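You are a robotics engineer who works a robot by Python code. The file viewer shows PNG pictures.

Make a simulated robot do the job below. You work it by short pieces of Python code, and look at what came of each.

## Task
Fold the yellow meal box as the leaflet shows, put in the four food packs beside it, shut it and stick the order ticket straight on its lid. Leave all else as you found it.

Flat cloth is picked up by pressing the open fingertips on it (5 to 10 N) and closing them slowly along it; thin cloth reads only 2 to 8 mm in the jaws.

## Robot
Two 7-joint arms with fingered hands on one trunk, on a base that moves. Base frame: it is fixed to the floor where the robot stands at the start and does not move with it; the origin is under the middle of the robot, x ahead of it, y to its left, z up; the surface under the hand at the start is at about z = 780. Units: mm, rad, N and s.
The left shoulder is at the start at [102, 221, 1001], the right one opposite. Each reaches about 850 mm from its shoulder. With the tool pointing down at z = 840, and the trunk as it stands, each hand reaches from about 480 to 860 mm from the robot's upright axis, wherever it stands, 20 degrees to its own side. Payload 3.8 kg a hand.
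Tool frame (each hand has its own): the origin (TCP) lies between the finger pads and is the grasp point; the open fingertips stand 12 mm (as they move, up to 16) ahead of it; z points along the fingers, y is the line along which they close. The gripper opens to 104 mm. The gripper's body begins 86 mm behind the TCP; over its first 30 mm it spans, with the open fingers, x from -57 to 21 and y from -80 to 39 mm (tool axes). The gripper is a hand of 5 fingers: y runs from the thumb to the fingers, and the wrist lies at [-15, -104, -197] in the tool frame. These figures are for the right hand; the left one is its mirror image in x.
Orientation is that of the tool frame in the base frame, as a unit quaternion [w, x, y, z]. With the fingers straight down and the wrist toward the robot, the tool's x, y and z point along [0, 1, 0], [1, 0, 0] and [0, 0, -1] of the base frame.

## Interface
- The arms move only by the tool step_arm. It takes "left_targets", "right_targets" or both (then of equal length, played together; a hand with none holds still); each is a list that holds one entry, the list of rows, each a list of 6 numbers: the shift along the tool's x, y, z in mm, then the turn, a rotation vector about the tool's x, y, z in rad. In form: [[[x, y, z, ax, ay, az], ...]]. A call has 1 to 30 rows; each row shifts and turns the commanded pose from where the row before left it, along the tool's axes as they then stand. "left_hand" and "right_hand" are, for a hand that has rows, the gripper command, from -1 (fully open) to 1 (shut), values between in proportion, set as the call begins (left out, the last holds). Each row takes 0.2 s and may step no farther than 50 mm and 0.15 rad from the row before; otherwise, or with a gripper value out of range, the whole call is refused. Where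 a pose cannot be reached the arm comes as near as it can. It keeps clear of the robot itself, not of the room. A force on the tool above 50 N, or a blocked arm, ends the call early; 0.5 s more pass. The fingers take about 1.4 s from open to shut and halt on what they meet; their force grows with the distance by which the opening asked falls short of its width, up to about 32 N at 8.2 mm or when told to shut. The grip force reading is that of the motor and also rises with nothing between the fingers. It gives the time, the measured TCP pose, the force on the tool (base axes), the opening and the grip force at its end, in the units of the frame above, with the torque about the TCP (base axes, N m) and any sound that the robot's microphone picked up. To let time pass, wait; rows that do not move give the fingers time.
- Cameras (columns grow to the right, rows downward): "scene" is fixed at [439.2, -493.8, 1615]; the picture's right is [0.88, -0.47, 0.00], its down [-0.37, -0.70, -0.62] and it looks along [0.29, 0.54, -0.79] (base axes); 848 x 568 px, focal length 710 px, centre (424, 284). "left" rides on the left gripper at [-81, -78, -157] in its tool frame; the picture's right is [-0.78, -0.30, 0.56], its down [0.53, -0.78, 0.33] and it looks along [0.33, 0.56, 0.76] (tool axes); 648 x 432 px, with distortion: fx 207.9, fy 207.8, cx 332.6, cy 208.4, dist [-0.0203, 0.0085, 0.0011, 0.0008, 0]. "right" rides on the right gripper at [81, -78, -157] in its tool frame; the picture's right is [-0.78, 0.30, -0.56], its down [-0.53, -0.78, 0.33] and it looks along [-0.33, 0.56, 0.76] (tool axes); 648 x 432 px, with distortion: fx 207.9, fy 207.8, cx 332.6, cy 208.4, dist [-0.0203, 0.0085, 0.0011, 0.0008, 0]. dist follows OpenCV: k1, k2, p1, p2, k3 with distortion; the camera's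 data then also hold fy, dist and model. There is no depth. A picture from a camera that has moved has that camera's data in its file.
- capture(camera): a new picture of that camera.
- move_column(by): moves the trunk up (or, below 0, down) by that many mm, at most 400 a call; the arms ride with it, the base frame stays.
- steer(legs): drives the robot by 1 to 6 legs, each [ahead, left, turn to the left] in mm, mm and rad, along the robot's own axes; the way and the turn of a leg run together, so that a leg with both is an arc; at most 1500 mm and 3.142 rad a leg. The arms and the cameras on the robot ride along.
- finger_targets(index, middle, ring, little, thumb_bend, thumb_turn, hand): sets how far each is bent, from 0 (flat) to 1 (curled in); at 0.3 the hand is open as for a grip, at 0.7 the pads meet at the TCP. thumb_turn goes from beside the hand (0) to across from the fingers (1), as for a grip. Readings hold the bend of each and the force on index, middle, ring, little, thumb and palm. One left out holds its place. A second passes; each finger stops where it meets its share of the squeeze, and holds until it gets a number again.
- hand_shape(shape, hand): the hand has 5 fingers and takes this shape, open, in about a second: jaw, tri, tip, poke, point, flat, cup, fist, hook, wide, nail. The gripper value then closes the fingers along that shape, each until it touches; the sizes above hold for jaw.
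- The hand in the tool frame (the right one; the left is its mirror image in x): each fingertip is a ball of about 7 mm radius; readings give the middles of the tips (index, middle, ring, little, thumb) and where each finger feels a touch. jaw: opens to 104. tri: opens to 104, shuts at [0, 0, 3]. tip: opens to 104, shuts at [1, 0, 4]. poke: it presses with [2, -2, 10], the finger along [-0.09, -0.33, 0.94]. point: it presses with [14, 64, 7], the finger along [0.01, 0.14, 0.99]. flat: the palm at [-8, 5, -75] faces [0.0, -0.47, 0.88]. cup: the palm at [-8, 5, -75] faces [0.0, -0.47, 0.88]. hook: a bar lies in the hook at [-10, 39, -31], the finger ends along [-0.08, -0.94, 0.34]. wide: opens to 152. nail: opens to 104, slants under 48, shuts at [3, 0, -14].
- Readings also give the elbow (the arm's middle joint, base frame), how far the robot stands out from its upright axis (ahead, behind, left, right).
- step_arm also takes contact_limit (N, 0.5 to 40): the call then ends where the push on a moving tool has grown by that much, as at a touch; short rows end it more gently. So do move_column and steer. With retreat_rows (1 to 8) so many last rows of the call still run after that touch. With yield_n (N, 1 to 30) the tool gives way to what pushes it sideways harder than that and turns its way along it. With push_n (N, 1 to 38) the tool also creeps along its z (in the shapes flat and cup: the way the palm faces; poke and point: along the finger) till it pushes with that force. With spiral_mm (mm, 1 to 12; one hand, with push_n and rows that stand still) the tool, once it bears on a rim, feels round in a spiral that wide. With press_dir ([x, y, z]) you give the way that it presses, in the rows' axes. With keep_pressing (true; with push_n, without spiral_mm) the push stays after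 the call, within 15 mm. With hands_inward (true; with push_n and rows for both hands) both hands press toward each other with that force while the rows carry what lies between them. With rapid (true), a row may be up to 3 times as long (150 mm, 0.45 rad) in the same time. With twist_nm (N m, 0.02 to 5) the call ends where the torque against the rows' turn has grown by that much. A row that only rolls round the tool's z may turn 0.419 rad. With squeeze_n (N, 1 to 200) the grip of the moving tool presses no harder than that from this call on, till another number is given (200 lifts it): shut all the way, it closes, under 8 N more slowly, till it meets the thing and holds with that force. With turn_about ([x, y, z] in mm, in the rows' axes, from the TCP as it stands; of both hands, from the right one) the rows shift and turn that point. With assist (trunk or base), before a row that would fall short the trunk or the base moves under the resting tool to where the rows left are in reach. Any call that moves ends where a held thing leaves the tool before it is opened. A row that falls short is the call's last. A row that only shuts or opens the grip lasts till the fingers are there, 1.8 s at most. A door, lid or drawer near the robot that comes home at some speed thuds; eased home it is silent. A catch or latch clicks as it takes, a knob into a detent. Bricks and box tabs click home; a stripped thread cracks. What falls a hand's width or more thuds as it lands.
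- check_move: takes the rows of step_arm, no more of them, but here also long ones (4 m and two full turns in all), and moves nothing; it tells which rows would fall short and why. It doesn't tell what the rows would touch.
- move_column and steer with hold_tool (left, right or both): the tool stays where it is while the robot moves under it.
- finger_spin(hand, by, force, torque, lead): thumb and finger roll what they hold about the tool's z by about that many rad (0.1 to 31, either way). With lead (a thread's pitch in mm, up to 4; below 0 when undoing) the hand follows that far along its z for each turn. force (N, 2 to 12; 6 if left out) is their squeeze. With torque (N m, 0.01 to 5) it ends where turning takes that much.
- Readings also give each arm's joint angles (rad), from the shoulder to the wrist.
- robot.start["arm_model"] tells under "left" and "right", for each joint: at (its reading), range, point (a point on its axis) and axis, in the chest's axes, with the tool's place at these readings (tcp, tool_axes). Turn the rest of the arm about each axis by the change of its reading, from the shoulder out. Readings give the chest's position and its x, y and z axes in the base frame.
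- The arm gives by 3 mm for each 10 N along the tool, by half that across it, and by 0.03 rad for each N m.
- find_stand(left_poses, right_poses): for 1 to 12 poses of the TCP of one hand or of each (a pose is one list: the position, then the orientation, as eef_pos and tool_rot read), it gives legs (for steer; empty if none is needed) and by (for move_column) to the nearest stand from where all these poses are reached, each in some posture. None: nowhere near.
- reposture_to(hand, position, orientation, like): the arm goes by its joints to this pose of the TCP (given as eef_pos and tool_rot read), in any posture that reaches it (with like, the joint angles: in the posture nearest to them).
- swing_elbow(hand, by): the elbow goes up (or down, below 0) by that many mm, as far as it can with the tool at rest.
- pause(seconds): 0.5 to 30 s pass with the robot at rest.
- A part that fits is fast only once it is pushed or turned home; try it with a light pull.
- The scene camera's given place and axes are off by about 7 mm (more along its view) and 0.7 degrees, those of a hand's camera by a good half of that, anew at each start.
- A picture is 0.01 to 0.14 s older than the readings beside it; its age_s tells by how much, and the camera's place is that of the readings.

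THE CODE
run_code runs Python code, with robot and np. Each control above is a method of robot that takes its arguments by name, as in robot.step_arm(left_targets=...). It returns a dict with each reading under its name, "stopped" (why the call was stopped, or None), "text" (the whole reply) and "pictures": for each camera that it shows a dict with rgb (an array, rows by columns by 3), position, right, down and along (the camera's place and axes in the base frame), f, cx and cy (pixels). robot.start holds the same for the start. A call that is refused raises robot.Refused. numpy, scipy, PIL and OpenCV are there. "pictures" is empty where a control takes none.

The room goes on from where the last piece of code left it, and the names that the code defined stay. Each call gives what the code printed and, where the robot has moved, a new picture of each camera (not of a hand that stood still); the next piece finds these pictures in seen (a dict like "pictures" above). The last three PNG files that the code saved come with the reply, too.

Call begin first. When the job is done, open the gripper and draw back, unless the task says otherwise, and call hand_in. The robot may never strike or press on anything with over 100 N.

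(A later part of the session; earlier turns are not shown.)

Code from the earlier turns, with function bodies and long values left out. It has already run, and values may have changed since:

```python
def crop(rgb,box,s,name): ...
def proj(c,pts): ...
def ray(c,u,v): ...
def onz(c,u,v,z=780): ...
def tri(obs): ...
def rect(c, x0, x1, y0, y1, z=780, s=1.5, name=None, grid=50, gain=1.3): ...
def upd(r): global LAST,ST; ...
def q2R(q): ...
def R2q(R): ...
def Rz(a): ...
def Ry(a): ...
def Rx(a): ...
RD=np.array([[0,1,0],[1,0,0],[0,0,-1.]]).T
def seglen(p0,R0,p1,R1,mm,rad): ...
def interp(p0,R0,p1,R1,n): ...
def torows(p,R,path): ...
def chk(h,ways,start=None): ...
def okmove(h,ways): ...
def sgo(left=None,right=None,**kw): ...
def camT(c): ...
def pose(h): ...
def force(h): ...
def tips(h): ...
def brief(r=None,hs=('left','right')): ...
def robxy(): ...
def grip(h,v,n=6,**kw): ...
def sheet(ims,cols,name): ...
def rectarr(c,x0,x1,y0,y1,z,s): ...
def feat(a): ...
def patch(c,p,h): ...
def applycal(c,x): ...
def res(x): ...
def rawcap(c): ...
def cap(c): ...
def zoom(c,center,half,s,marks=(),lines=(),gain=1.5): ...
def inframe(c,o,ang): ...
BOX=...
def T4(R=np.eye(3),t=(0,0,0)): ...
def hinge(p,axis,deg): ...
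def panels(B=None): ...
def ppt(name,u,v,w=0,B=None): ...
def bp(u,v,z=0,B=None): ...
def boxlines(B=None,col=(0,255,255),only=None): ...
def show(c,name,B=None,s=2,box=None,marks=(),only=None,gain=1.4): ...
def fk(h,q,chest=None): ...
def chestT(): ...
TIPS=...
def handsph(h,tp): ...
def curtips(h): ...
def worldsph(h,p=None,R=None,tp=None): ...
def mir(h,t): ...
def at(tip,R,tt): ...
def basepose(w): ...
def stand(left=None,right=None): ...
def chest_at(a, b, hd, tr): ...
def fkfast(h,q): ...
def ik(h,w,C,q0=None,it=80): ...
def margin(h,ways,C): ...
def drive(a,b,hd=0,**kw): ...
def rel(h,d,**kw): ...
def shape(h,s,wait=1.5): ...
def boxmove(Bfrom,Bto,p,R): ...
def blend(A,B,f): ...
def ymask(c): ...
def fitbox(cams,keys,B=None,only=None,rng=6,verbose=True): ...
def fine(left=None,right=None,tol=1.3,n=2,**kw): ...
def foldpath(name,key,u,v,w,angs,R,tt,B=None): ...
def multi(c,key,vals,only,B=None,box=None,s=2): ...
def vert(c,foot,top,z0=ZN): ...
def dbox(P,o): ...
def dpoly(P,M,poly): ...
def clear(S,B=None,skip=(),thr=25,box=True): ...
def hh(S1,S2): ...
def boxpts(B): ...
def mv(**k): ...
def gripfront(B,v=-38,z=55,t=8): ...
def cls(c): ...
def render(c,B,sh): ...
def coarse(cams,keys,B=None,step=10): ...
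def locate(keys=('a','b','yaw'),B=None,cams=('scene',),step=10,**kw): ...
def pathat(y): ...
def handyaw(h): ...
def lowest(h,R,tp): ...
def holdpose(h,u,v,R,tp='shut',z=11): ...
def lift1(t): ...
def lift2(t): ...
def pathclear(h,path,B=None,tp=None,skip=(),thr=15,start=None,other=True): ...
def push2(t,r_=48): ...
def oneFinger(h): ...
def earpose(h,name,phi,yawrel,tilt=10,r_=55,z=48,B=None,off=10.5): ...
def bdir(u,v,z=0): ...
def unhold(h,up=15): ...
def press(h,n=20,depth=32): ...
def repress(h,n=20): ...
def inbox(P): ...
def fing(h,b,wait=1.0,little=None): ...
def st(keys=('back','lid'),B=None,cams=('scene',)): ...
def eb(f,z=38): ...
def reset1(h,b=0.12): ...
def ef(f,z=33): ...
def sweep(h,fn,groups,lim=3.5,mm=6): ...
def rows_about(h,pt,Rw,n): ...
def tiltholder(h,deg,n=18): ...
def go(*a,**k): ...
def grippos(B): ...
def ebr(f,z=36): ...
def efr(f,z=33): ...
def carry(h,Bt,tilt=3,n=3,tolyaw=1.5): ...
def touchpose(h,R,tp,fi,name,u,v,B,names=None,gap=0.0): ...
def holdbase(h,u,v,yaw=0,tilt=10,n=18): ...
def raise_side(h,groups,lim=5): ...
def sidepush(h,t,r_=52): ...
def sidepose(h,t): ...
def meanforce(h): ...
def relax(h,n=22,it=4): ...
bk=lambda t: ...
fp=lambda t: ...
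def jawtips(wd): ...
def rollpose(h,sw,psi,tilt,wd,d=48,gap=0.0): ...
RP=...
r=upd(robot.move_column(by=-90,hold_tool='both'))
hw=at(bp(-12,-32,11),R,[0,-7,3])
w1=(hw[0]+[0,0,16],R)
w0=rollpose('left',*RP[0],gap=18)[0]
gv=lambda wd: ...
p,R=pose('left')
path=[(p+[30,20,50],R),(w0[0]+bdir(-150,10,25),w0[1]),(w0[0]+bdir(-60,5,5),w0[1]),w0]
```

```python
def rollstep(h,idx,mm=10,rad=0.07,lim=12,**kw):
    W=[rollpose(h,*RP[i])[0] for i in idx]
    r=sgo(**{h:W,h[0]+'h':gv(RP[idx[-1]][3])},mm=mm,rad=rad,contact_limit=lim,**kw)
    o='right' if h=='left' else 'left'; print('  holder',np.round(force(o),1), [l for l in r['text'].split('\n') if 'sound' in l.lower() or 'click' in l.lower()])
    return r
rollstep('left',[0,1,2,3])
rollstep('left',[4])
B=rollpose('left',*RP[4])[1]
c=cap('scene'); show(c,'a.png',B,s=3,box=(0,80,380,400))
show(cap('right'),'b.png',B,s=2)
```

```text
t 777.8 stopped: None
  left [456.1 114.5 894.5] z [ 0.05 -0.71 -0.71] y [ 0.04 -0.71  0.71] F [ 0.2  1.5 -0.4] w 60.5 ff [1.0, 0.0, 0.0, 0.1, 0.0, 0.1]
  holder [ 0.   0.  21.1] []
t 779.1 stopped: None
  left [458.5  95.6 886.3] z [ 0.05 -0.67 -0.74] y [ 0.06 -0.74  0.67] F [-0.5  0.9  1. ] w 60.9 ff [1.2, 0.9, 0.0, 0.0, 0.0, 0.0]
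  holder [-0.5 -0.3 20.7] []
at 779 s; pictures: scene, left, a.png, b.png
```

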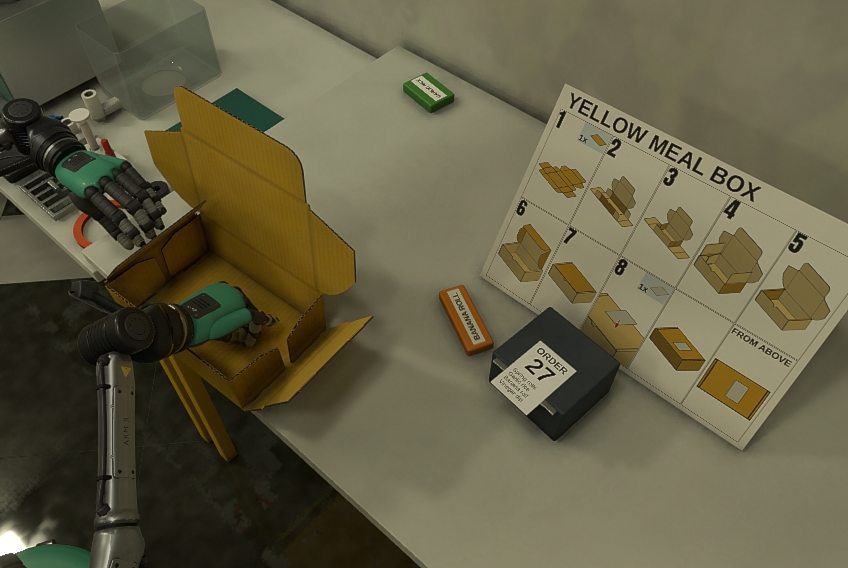

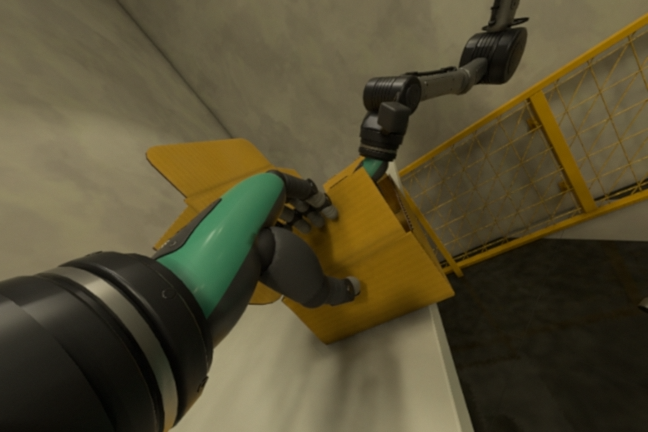

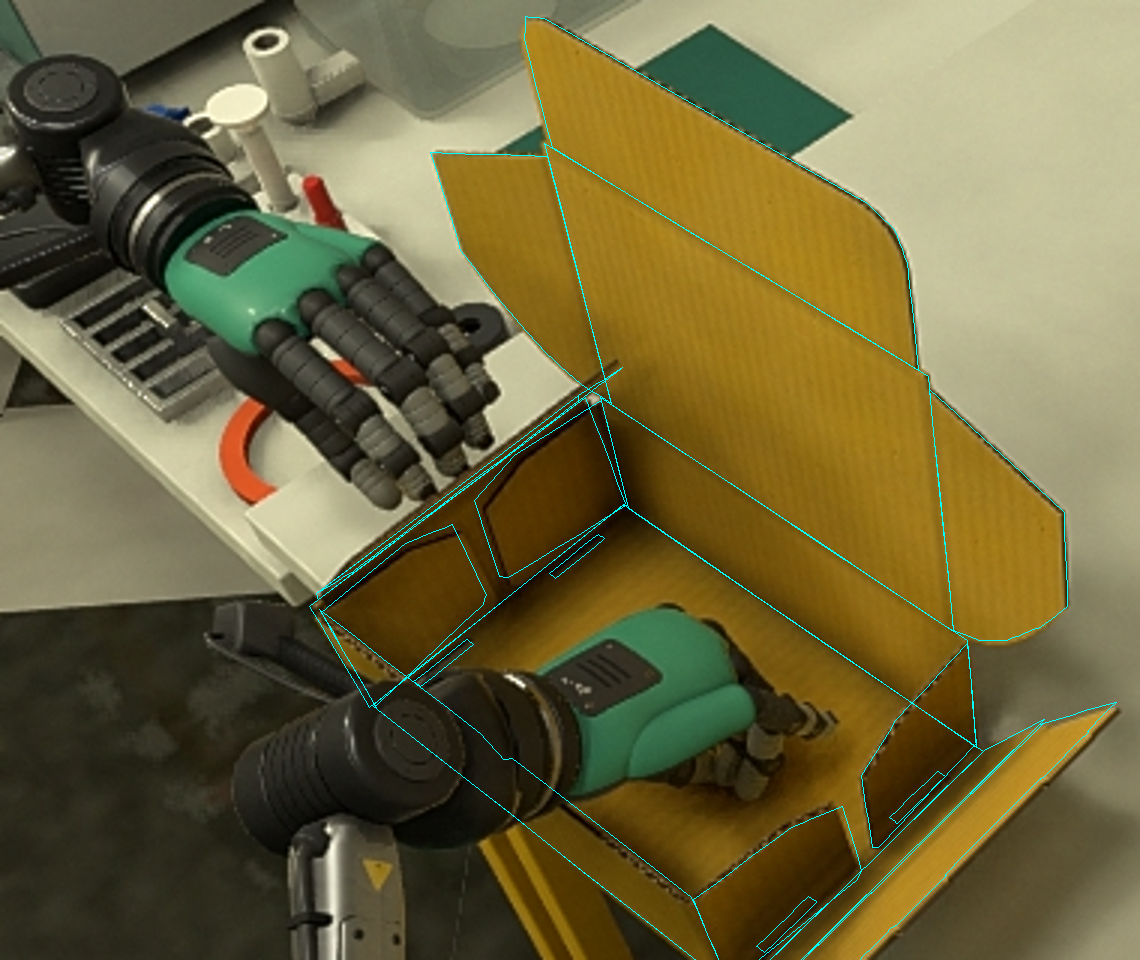

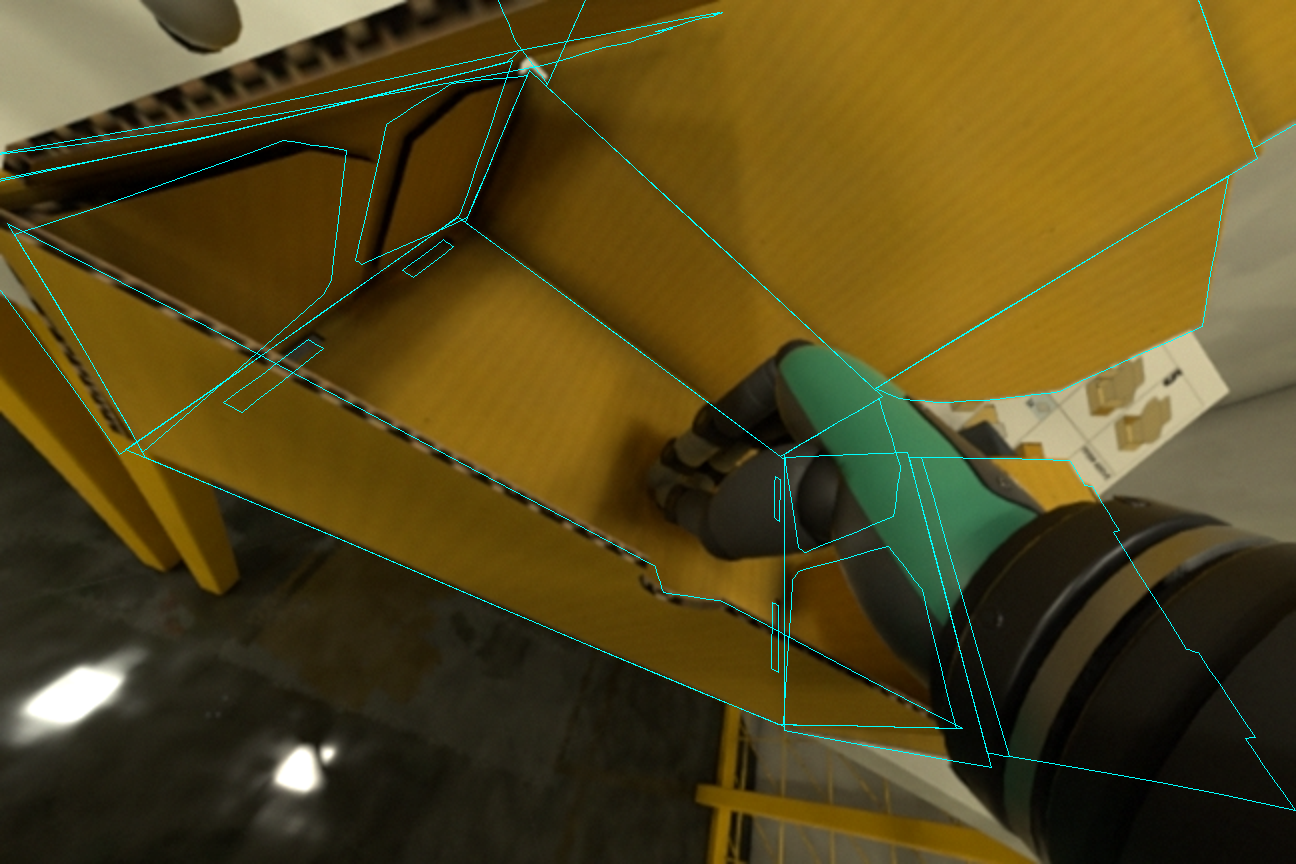

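```python
rollstep('left',[5,6],mm=6,rad=0.06)
rollstep('left',[7],mm=6,rad=0.06)
B=rollpose('left',*RP[7])[1]
c=cap('scene'); show(c,'a.png',B,s=3,box=(0,80,380,400),only=['sL','tL','iL','base','back','front'])
show(cap('right'),'b.png',B,s=2,only=['sL','tL','iL','base'])
```

```text
t 781.0 stopped: None
  left [460.9  75.1 861.1] z [ 0.04 -0.47 -0.88] y [ 0.06 -0.88  0.47] F [-1.5  0.8  1.3] w 58.0 ff [0.0, 2.2, 0.1, 0.0, 0.1, 0.0]
  holder [-0.3  0.2 20.8] []
t 782.4 stopped: None
  left [460.   76.1 852.2] z [ 0.02 -0.27 -0.96] y [ 0.07 -0.96  0.28] F [-1.2 -0.5  1.5] w 54.4 ff [0.0, 1.8, 0.1, 0.0, 0.0, 0.0]
  holder [ 0.8 -0.3 20.2] []
at 782 s; pictures: scene, left, a.png, b.png
```

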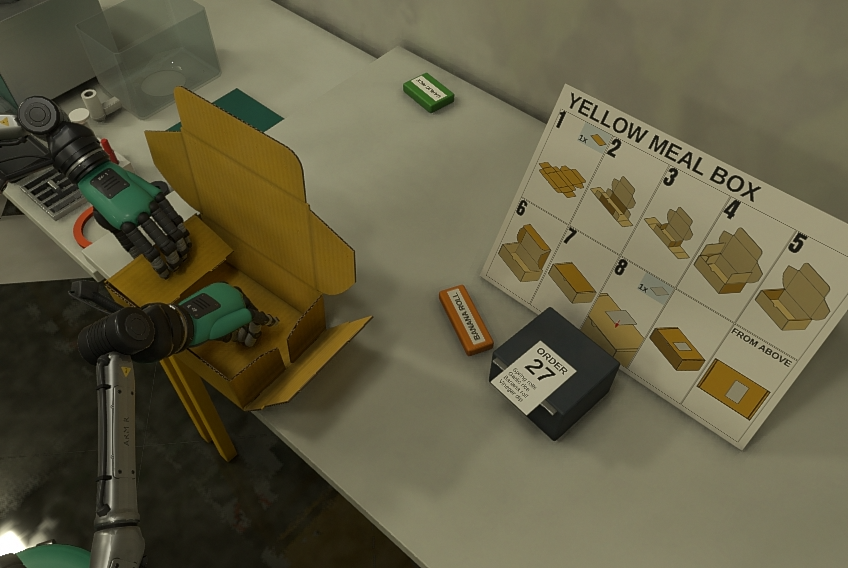

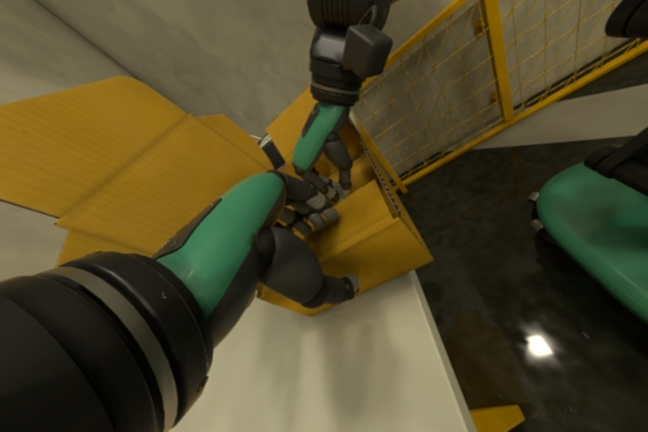

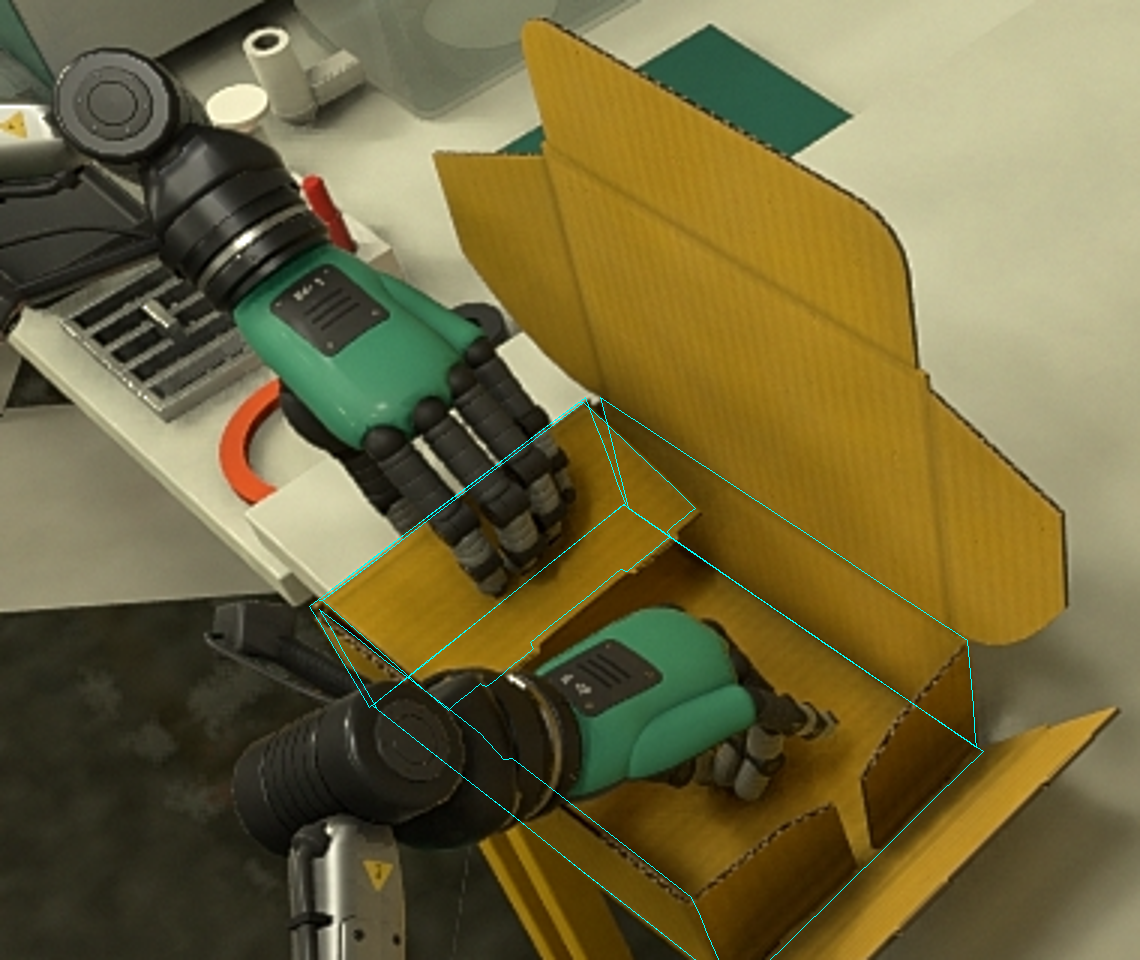

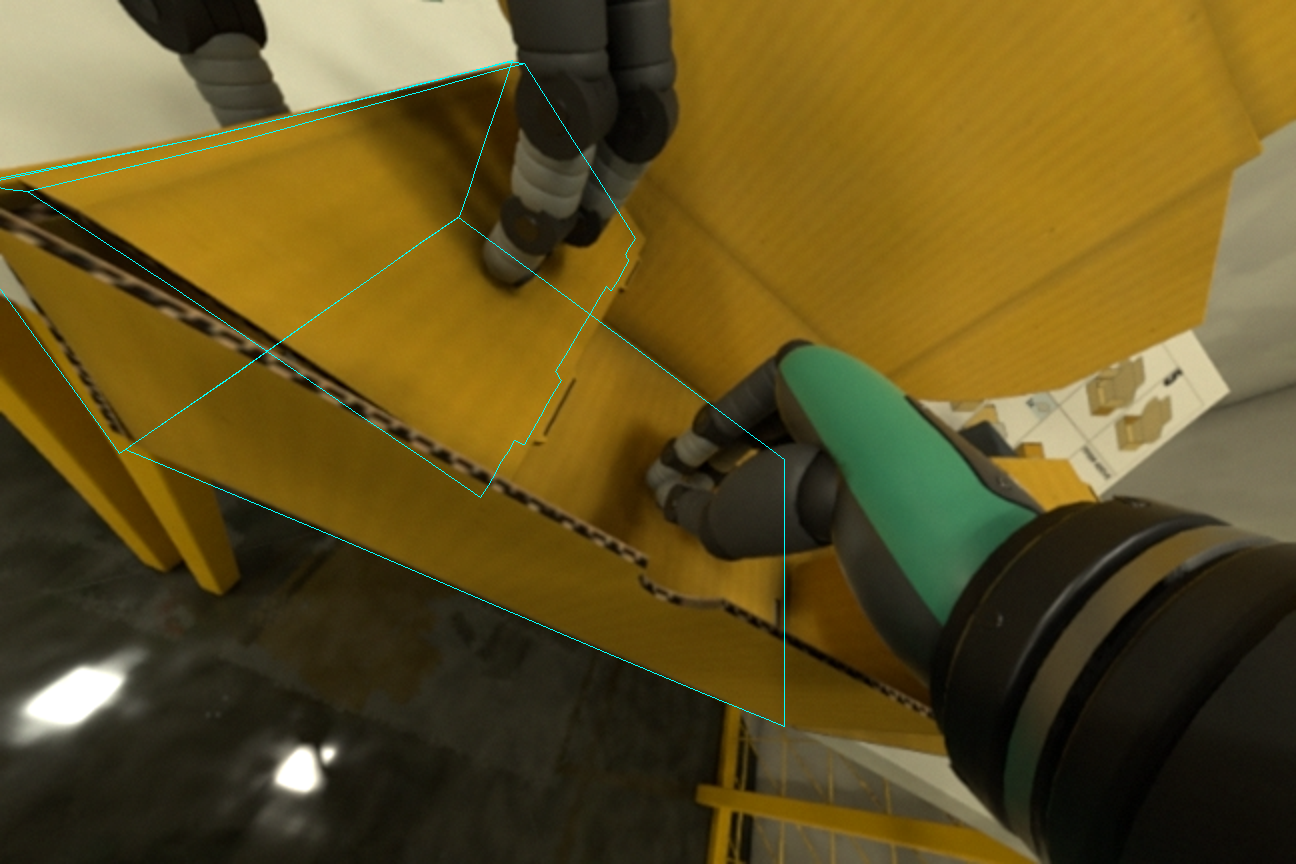

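```python
rollstep('left',[8],mm=4,rad=0.05)
rollstep('left',[9],mm=3,rad=0.05)
print(LAST['text'][-600:])
B=rollpose('left',*RP[9])[1]
c=cap('scene'); show(c,'a.png',B,s=3,box=(0,80,380,400),only=['sL','tL','iL','base','back','front'])
show(cap('right'),'b.png',B,s=2,only=['sL','tL','iL','base'])
```

```text
t 783.6 stopped: None
  left [459.   74.3 842. ] z [ 0.01 -0.1  -0.99] y [ 0.06 -0.99  0.1 ] F [ 0.5 -1.3  1.3] w 45.7 ff [0.1, 2.6, 0.0, 0.0, 0.1, 0.0]
  holder [ 0.   0.4 21.1] []
t 785.1 stopped: None
  left [459.8  79.9 829. ] z [-0.   -0.03 -1.  ] y [ 0.08 -1.    0.03] F [-1.4 -1.4  3.5] w 32.6 ff [2.6, 0.7, 0.0, 0.1, 0.8, 0.0]
  holder [ 0.4  0.5 19.4] []
right_fingertips: [[5.6, 5.9, 5.4], [-11.0, 2.6, 3.5], [-26.9, 4.1, 0.1], [-42.1, 43.0, -11.0], [-0.7, -0.3, 1.2]]
right_touch: [-, [-6.6, 1.5, 8.9], -, -, [1.3, -1.8, 7.1]]
right_joint angles: [0.649, 0.36, -0.848, 1.766, 0.019, -1.244, 0.85]
right_elbow: [235.7, -268.2, 908.7]
left joints allow a turn about the tool's z of: [5.411, -0.524]
trunk travel left (down, up): [-224.0, 233.0]
robot x, y, heading: [-63.2, -56.7, 0.373]
stands out: [608.0, 365.0, 466.0, 376.0]
chest position: [-55.9, -53.0, 1150.8]
chest axes: [[0.9253, 0.3524, -0.14], [-0.3559, 0.9345, 0.0], [0.1309, 0.0498, 0.9901]]
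at 785 s; pictures: scene, left, a.png, b.png
```

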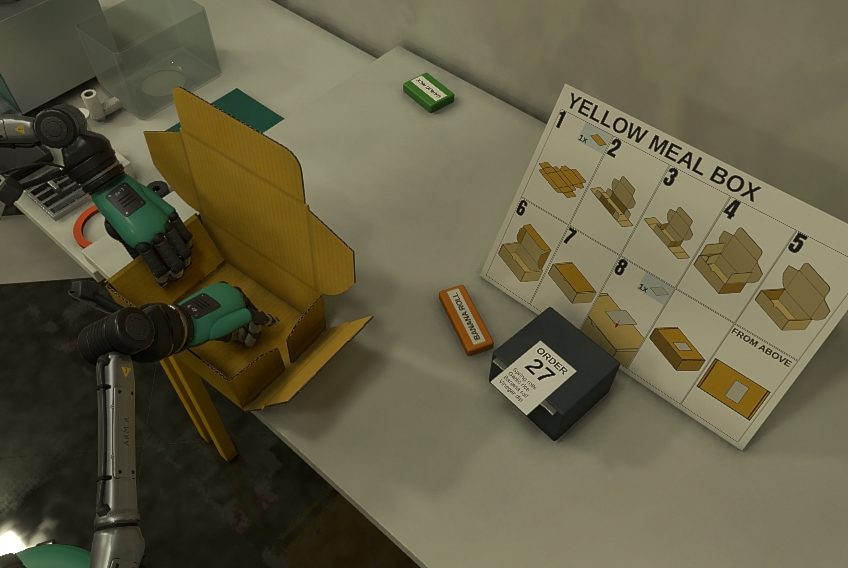

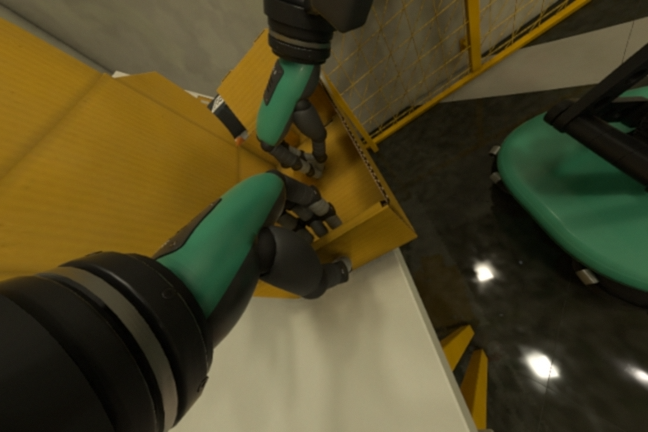

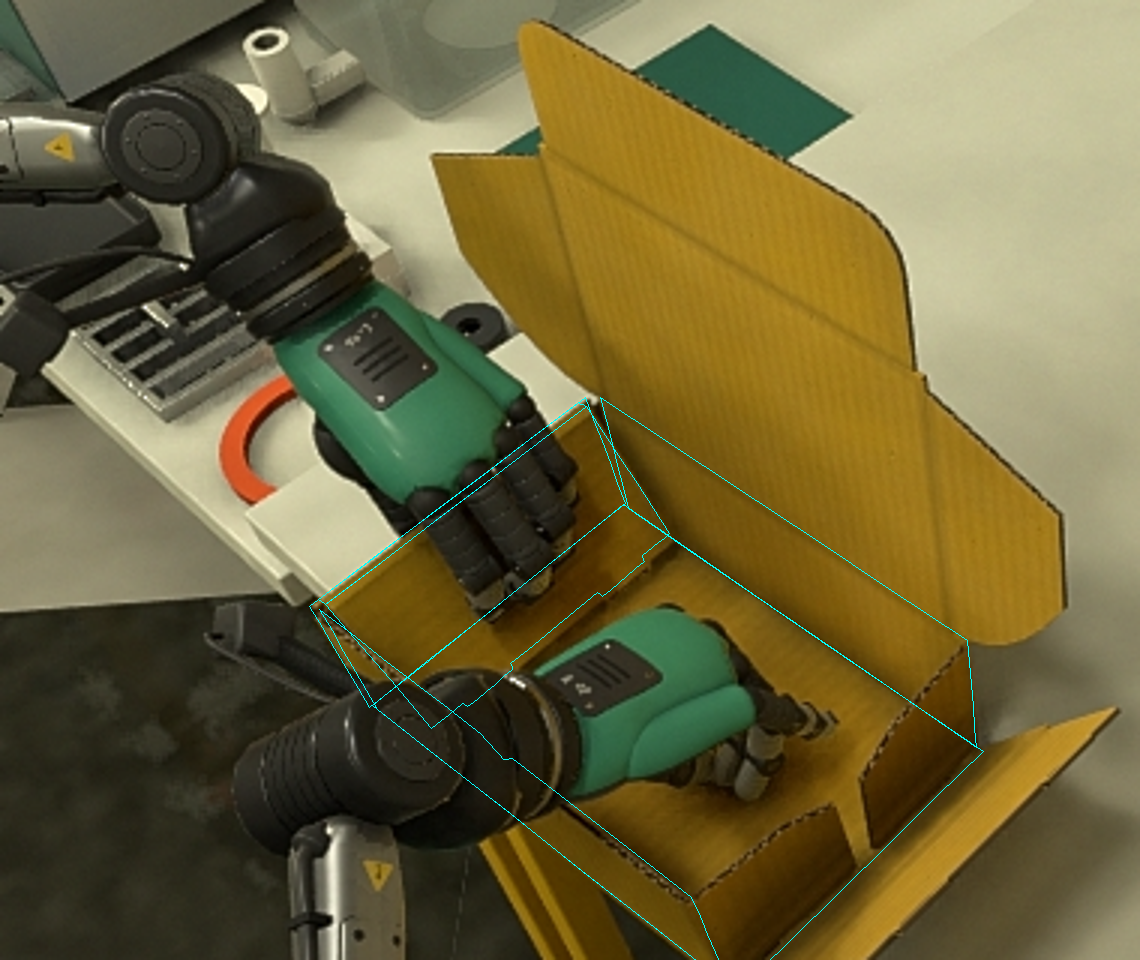

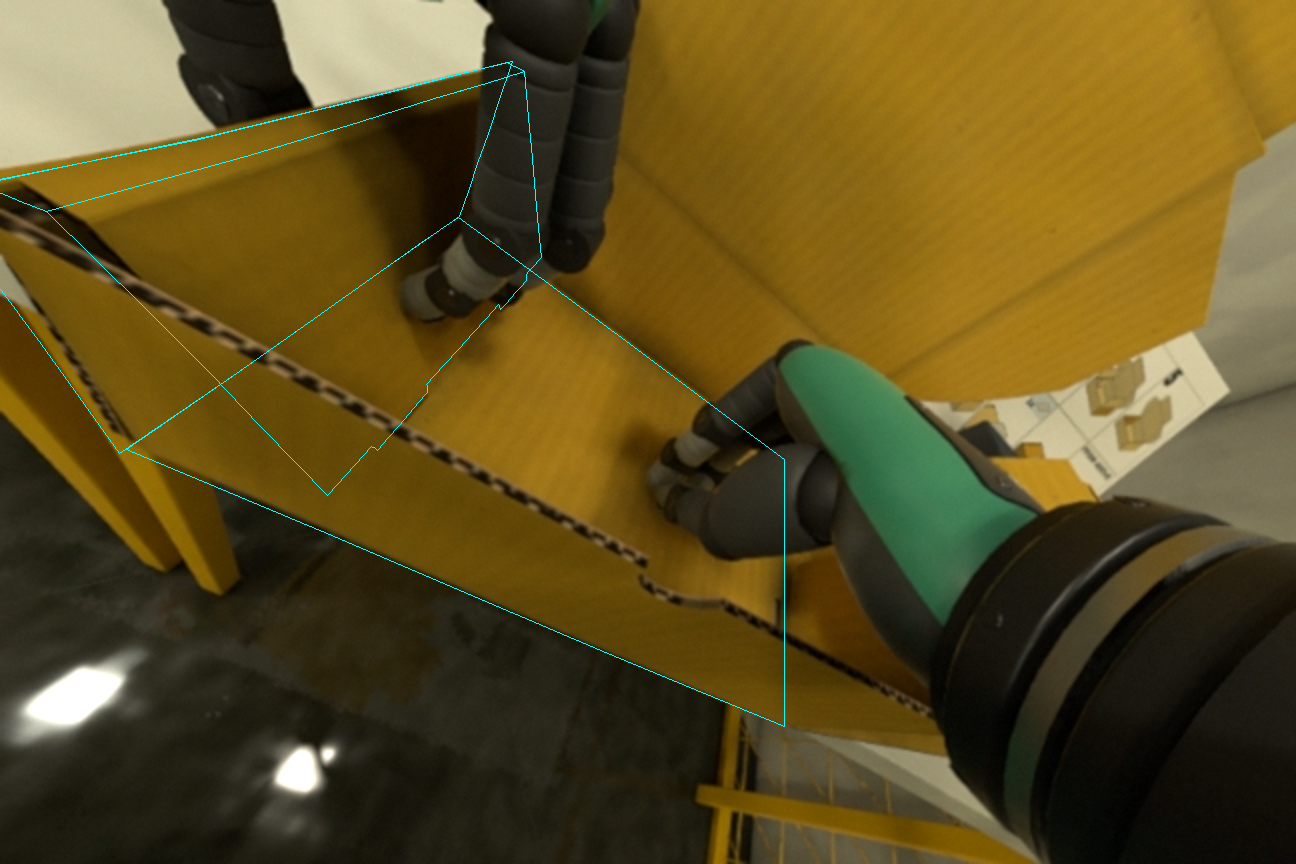

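```python
def snd(r=None): 
    r=r or LAST; return [l for l in r['text'].split('\n') if any(k in l.lower() for k in('sound','click','microphone','heard','thud'))]
rollstep('left',[10],mm=2,rad=0.05); print(snd())
rollstep('left',[11],mm=1.5,rad=0.05); print(snd())
r=grip('left',1,6,squeeze_n=22); brief(r,('left','right')); print(snd()); print(np.round(curtips('left'),1))
B=mv(sL=90,tL=90,iL=90)
c=cap('scene'); show(c,'a.png',B,s=3,box=(0,80,380,400),only=['sL','tL','iL','base','back','front'])
show(cap('right'),'b.png',False,s=2)
```

```text
t 786.7 stopped: None
  left [460.4  83.8 824. ] z [-0.   -0.01 -1.  ] y [ 0.07 -1.    0.01] F [-1.6  2.   4.4] w 25.1 ff [5.2, 2.4, 0.1, 0.0, 7.4, 0.0]
  holder [ 1.5  0.2 19.6] []
[]
t 788.4 stopped: None
  left [460.3  85.5 824.1] z [ 0.01  0.   -1.  ] y [ 0.07 -1.    0.  ] F [ 1.3 -4.2 13.6] w 21.3 ff [14.6, 7.5, 2.6, 0.0, 19.1, 0.0]
  ! left off by 7.4 mm 0.7 deg
  holder [ 1.   0.4 22. ] []
[]
t 789.7 stopped: None
  left [461.2  86.2 823.8] z [ 0.01  0.   -1.  ] y [ 0.07 -1.    0.  ] F [ 1.1 -2.7 13.4] w 20.9 ff [14.0, 7.6, 2.6, 0.0, 18.8, 0.1]
  right [477.6 -62.3 793.4] z [ 0.19  0.02 -0.98] y [0.98 0.08 0.19] F [-0.2 -0.7 20.7] w 0.1 ff [0.1, 11.9, 0.0, 0.0, 18.8, 0.0]
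[]
[[  6.6  17.3   4.7]
 [-10.9  19.9   3.4]
 [-26.8  17.4   0.2]
 [-43.4  15.6 -11.6]
 [  0.2 -13.3   1. ]]
at 790 s; pictures: scene, left, a.png, b.png
```

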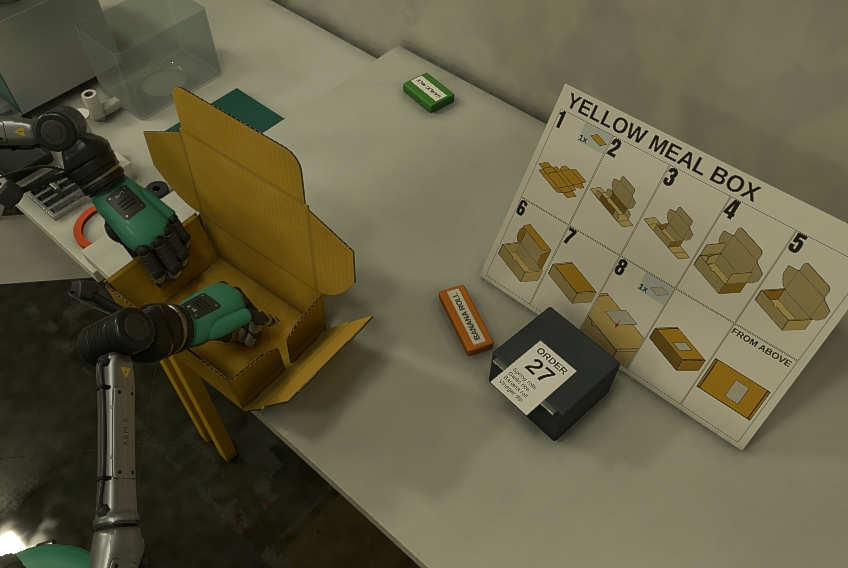

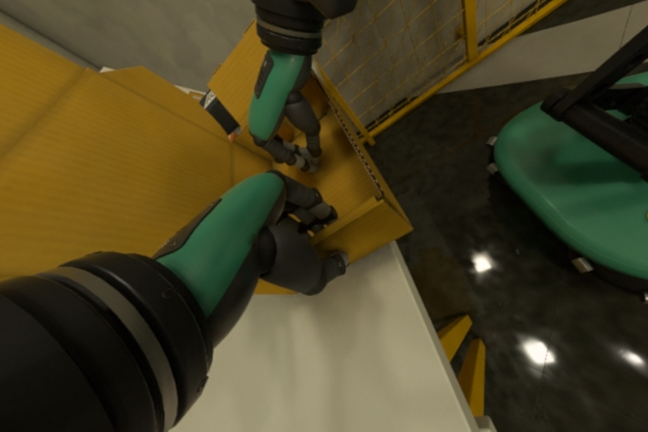

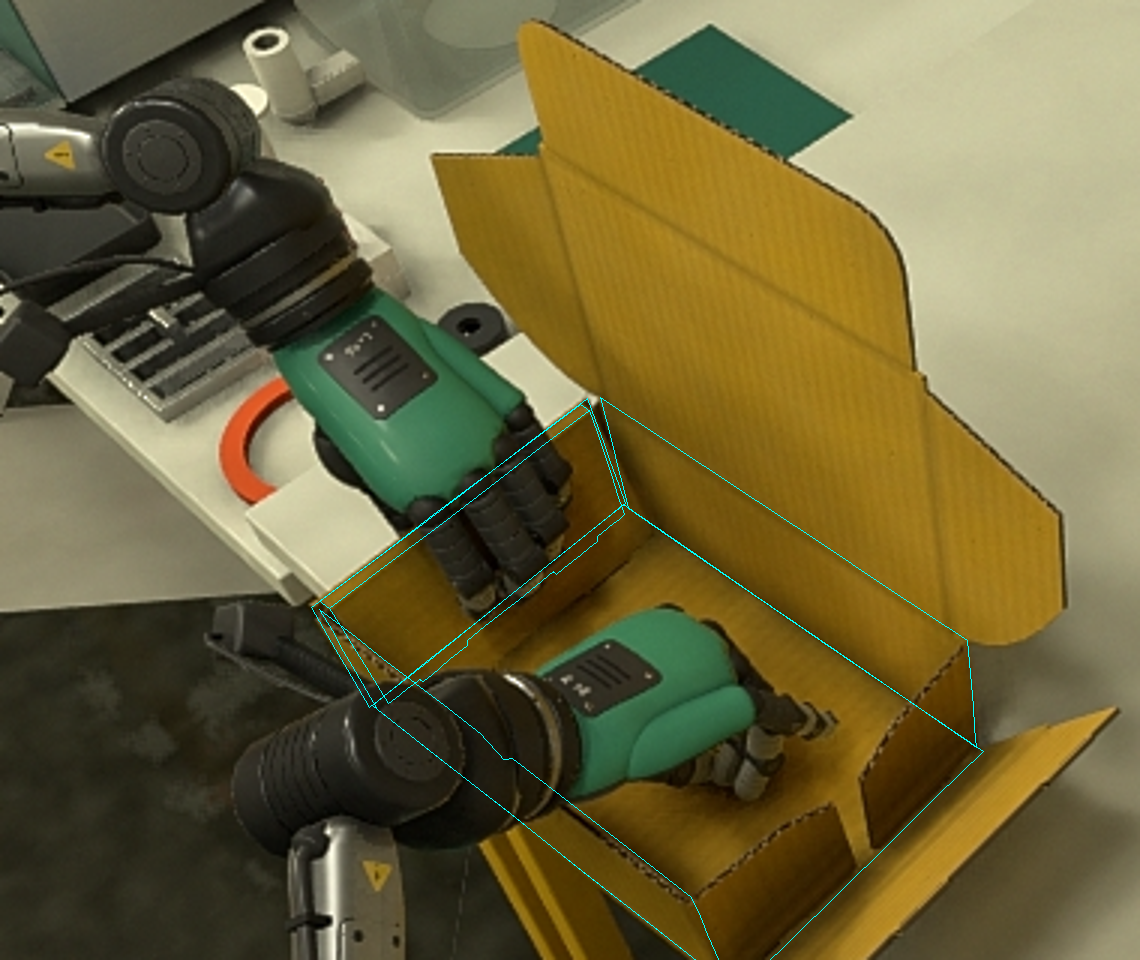

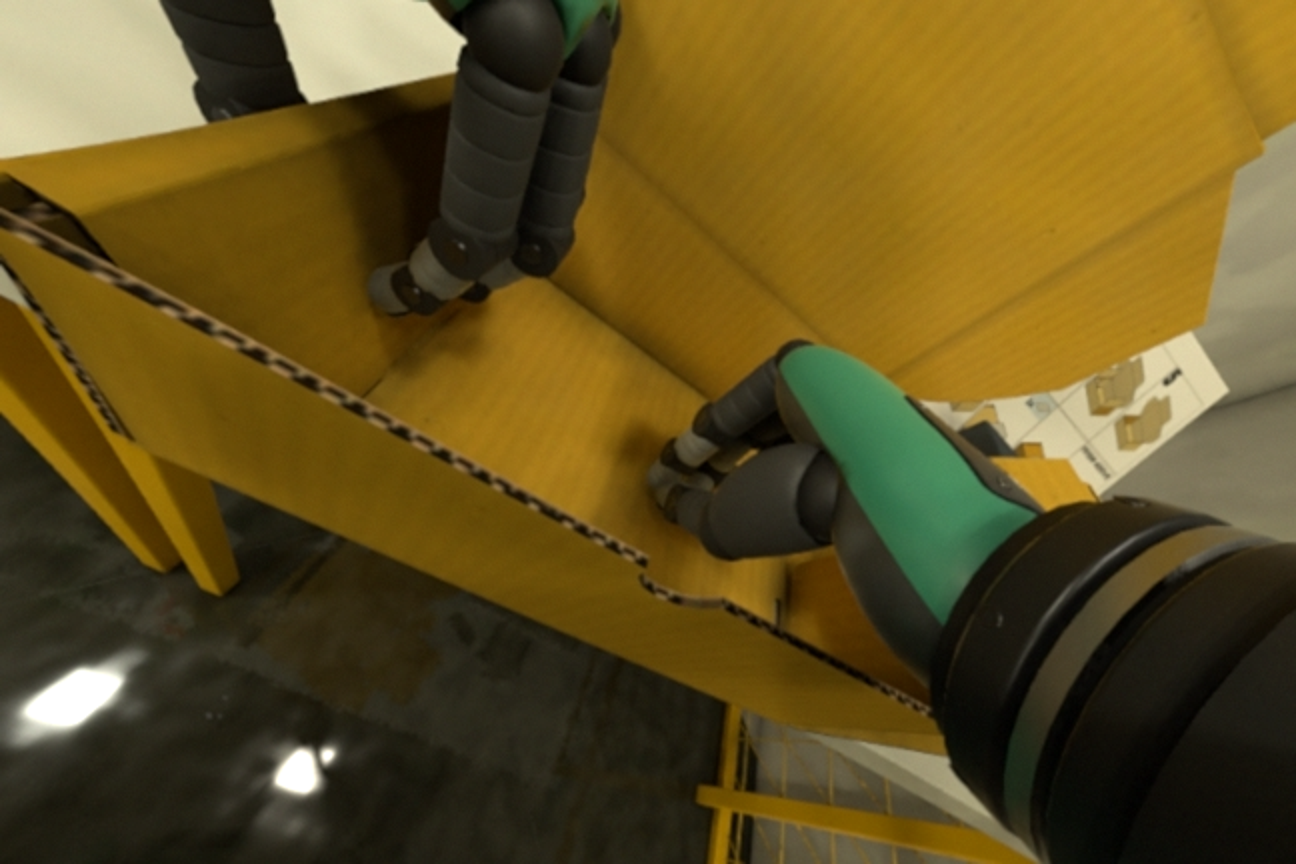

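```python
cR=cap('right'); cS=cap('scene'); cL=cap('left')
B=mv(sL=89,tL=95,iL=68)
ims=[multi(cR,'tL',[75,95,115],['tL'],B,box=(0,20,260,160),s=5)]
ims[0].save('a.png')
show(cS,'b.png',B,s=6,box=(90,200,260,330),only=['sL','tL','iL'])
p,R=pose('left')
for i in range(4):
    r=upd(robot.step_arm(left_targets=[[[0,0,-1.5,0,0,0]]*2+[[0]*6]*2])); brief(r,('left',)); print(snd(), np.round(force('right'),1))
    if force('left')[2]<-2: break
```

```text
t 790.6 stopped: None
  left [460.9  86.3 824.1] z [ 0.01  0.   -1.  ] y [ 0.07 -1.    0.  ] F [ 5.1 -3.8  8.2] w 20.9 ff [13.3, 7.0, 2.4, 0.0, 17.6, 0.1]
[] [-1.4  0.2 21.9]
t 791.5 stopped: None
  left [459.4  84.6 824.1] z [ 0.01  0.01 -1.  ] y [ 0.07 -1.   -0.01] F [ 3.4 -3.   4.1] w 20.8 ff [12.6, 6.6, 2.3, 0.0, 17.2, 0.1]
[] [-1.5 -0.3 22.3]
t 792.4 stopped: None
  left [459.3  84.7 824.5] z [ 0.01  0.01 -1.  ] y [ 0.07 -1.   -0.01] F [ 4.2 -5.1  0.4] w 20.4 ff [11.7, 5.9, 2.2, 0.0, 15.7, 0.0]
[] [-2.3 -1.1 23.7]
t 793.3 stopped: None
  left [459.2  86.5 824.4] z [ 0.    0.01 -1.  ] y [ 0.07 -1.   -0.01] F [ 4.4 -3.9  0. ] w 19.5 ff [10.6, 5.4, 2.9, 0.0, 14.8, 0.0]
[] [-3.5 -0.4 23.7]
at 793 s; pictures: scene, a.png, b.png
```

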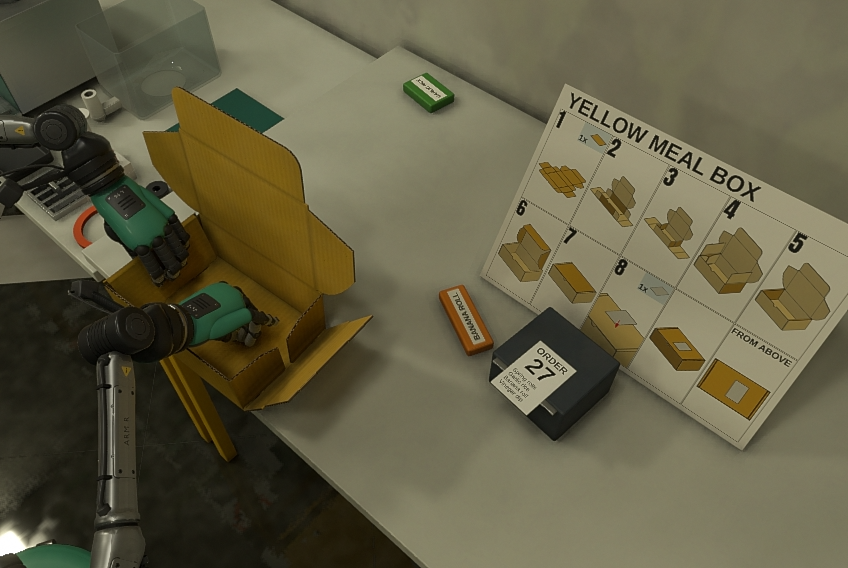

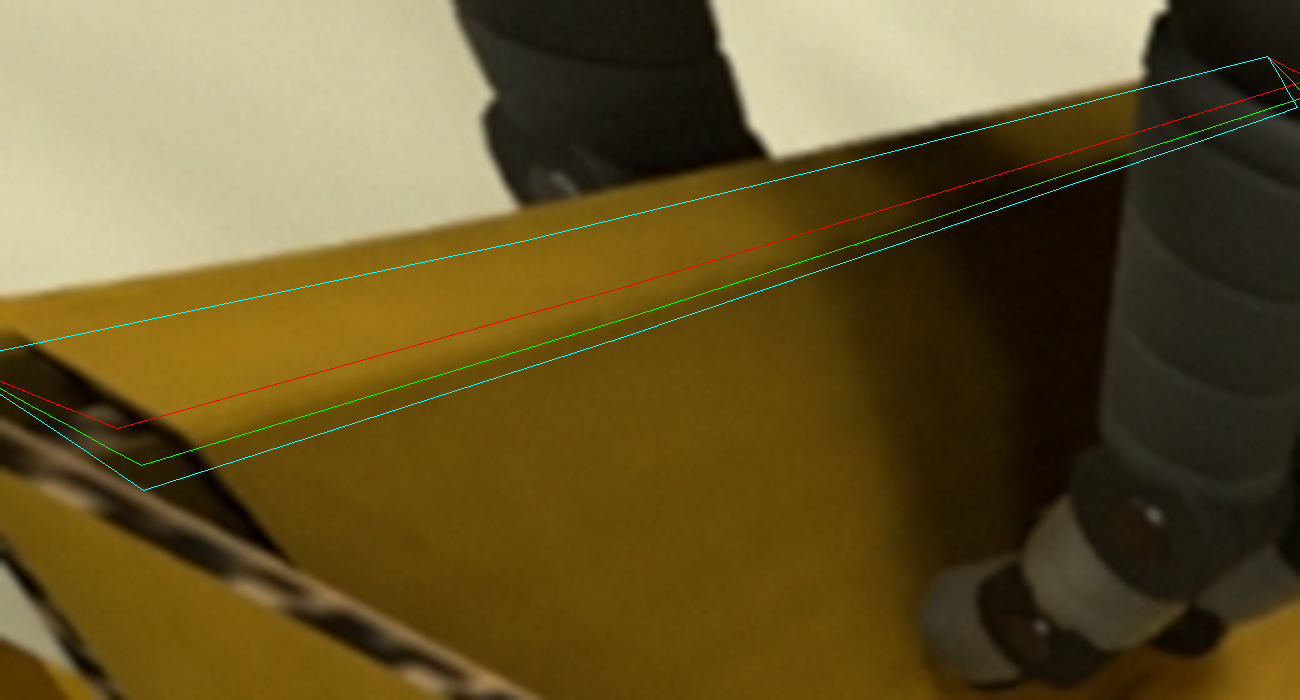

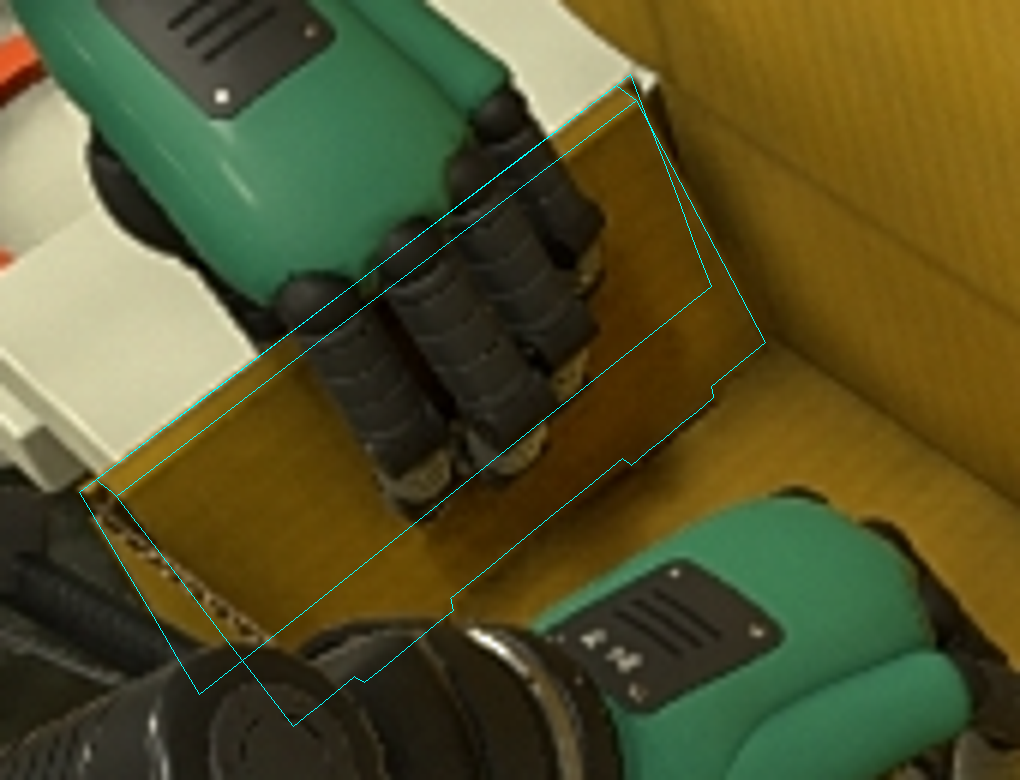

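```python
for i in range(3):
    p,R=pose('left'); F=force('left'); d=R.T@np.array([F[0]*0.3,F[1]*0.3,2.5])
    r=upd(robot.step_arm(left_targets=[[list(map(float,d/2))+[0,0,0]]*2+[[0]*6]*4],left_hand=1,squeeze_n=32)); brief(r,('left',)); print(snd(), np.round(force('right'),1))
    if force('left')[2]<-4 or snd(): break
B=mv(sL=90,tL=90,iL=90)
c=cap('scene'); show(c,'a.png',B,s=6,box=(90,200,260,330),only=['sL','tL','iL','base'])
show(cap('right'),'b.png',False,s=2)
```

```text
t 794.6 stopped: None
  left [460.2  87.9 826.9] z [ 0.    0.01 -1.  ] y [ 0.07 -1.   -0.01] F [-1.5  3.2 -1.2] w 10.6 ff [12.5, 6.6, 0.0, 1.3, 23.1, 0.0]
[] [-0.8 -1.  21.6]
t 795.9 stopped: None
  left [457.9  87.4 827.7] z [-0.    0.01 -1.  ] y [ 0.07 -1.   -0.01] F [-0.7  3.5 -2. ] w 9.1 ff [12.6, 6.4, 0.4, 2.1, 23.7, 0.0]
[] [-1.  -1.1 22.7]
t 797.2 stopped: None
  left [458.5  88.  830.7] z [ 0.    0.01 -1.  ] y [ 0.07 -1.   -0.01] F [ 0.9  1.6 -2.8] w 8.6 ff [12.2, 6.5, 1.7, 2.3, 23.5, 0.0]
[] [-0.7 -1.8 22.3]
at 797 s; pictures: scene, left, a.png, b.png
```

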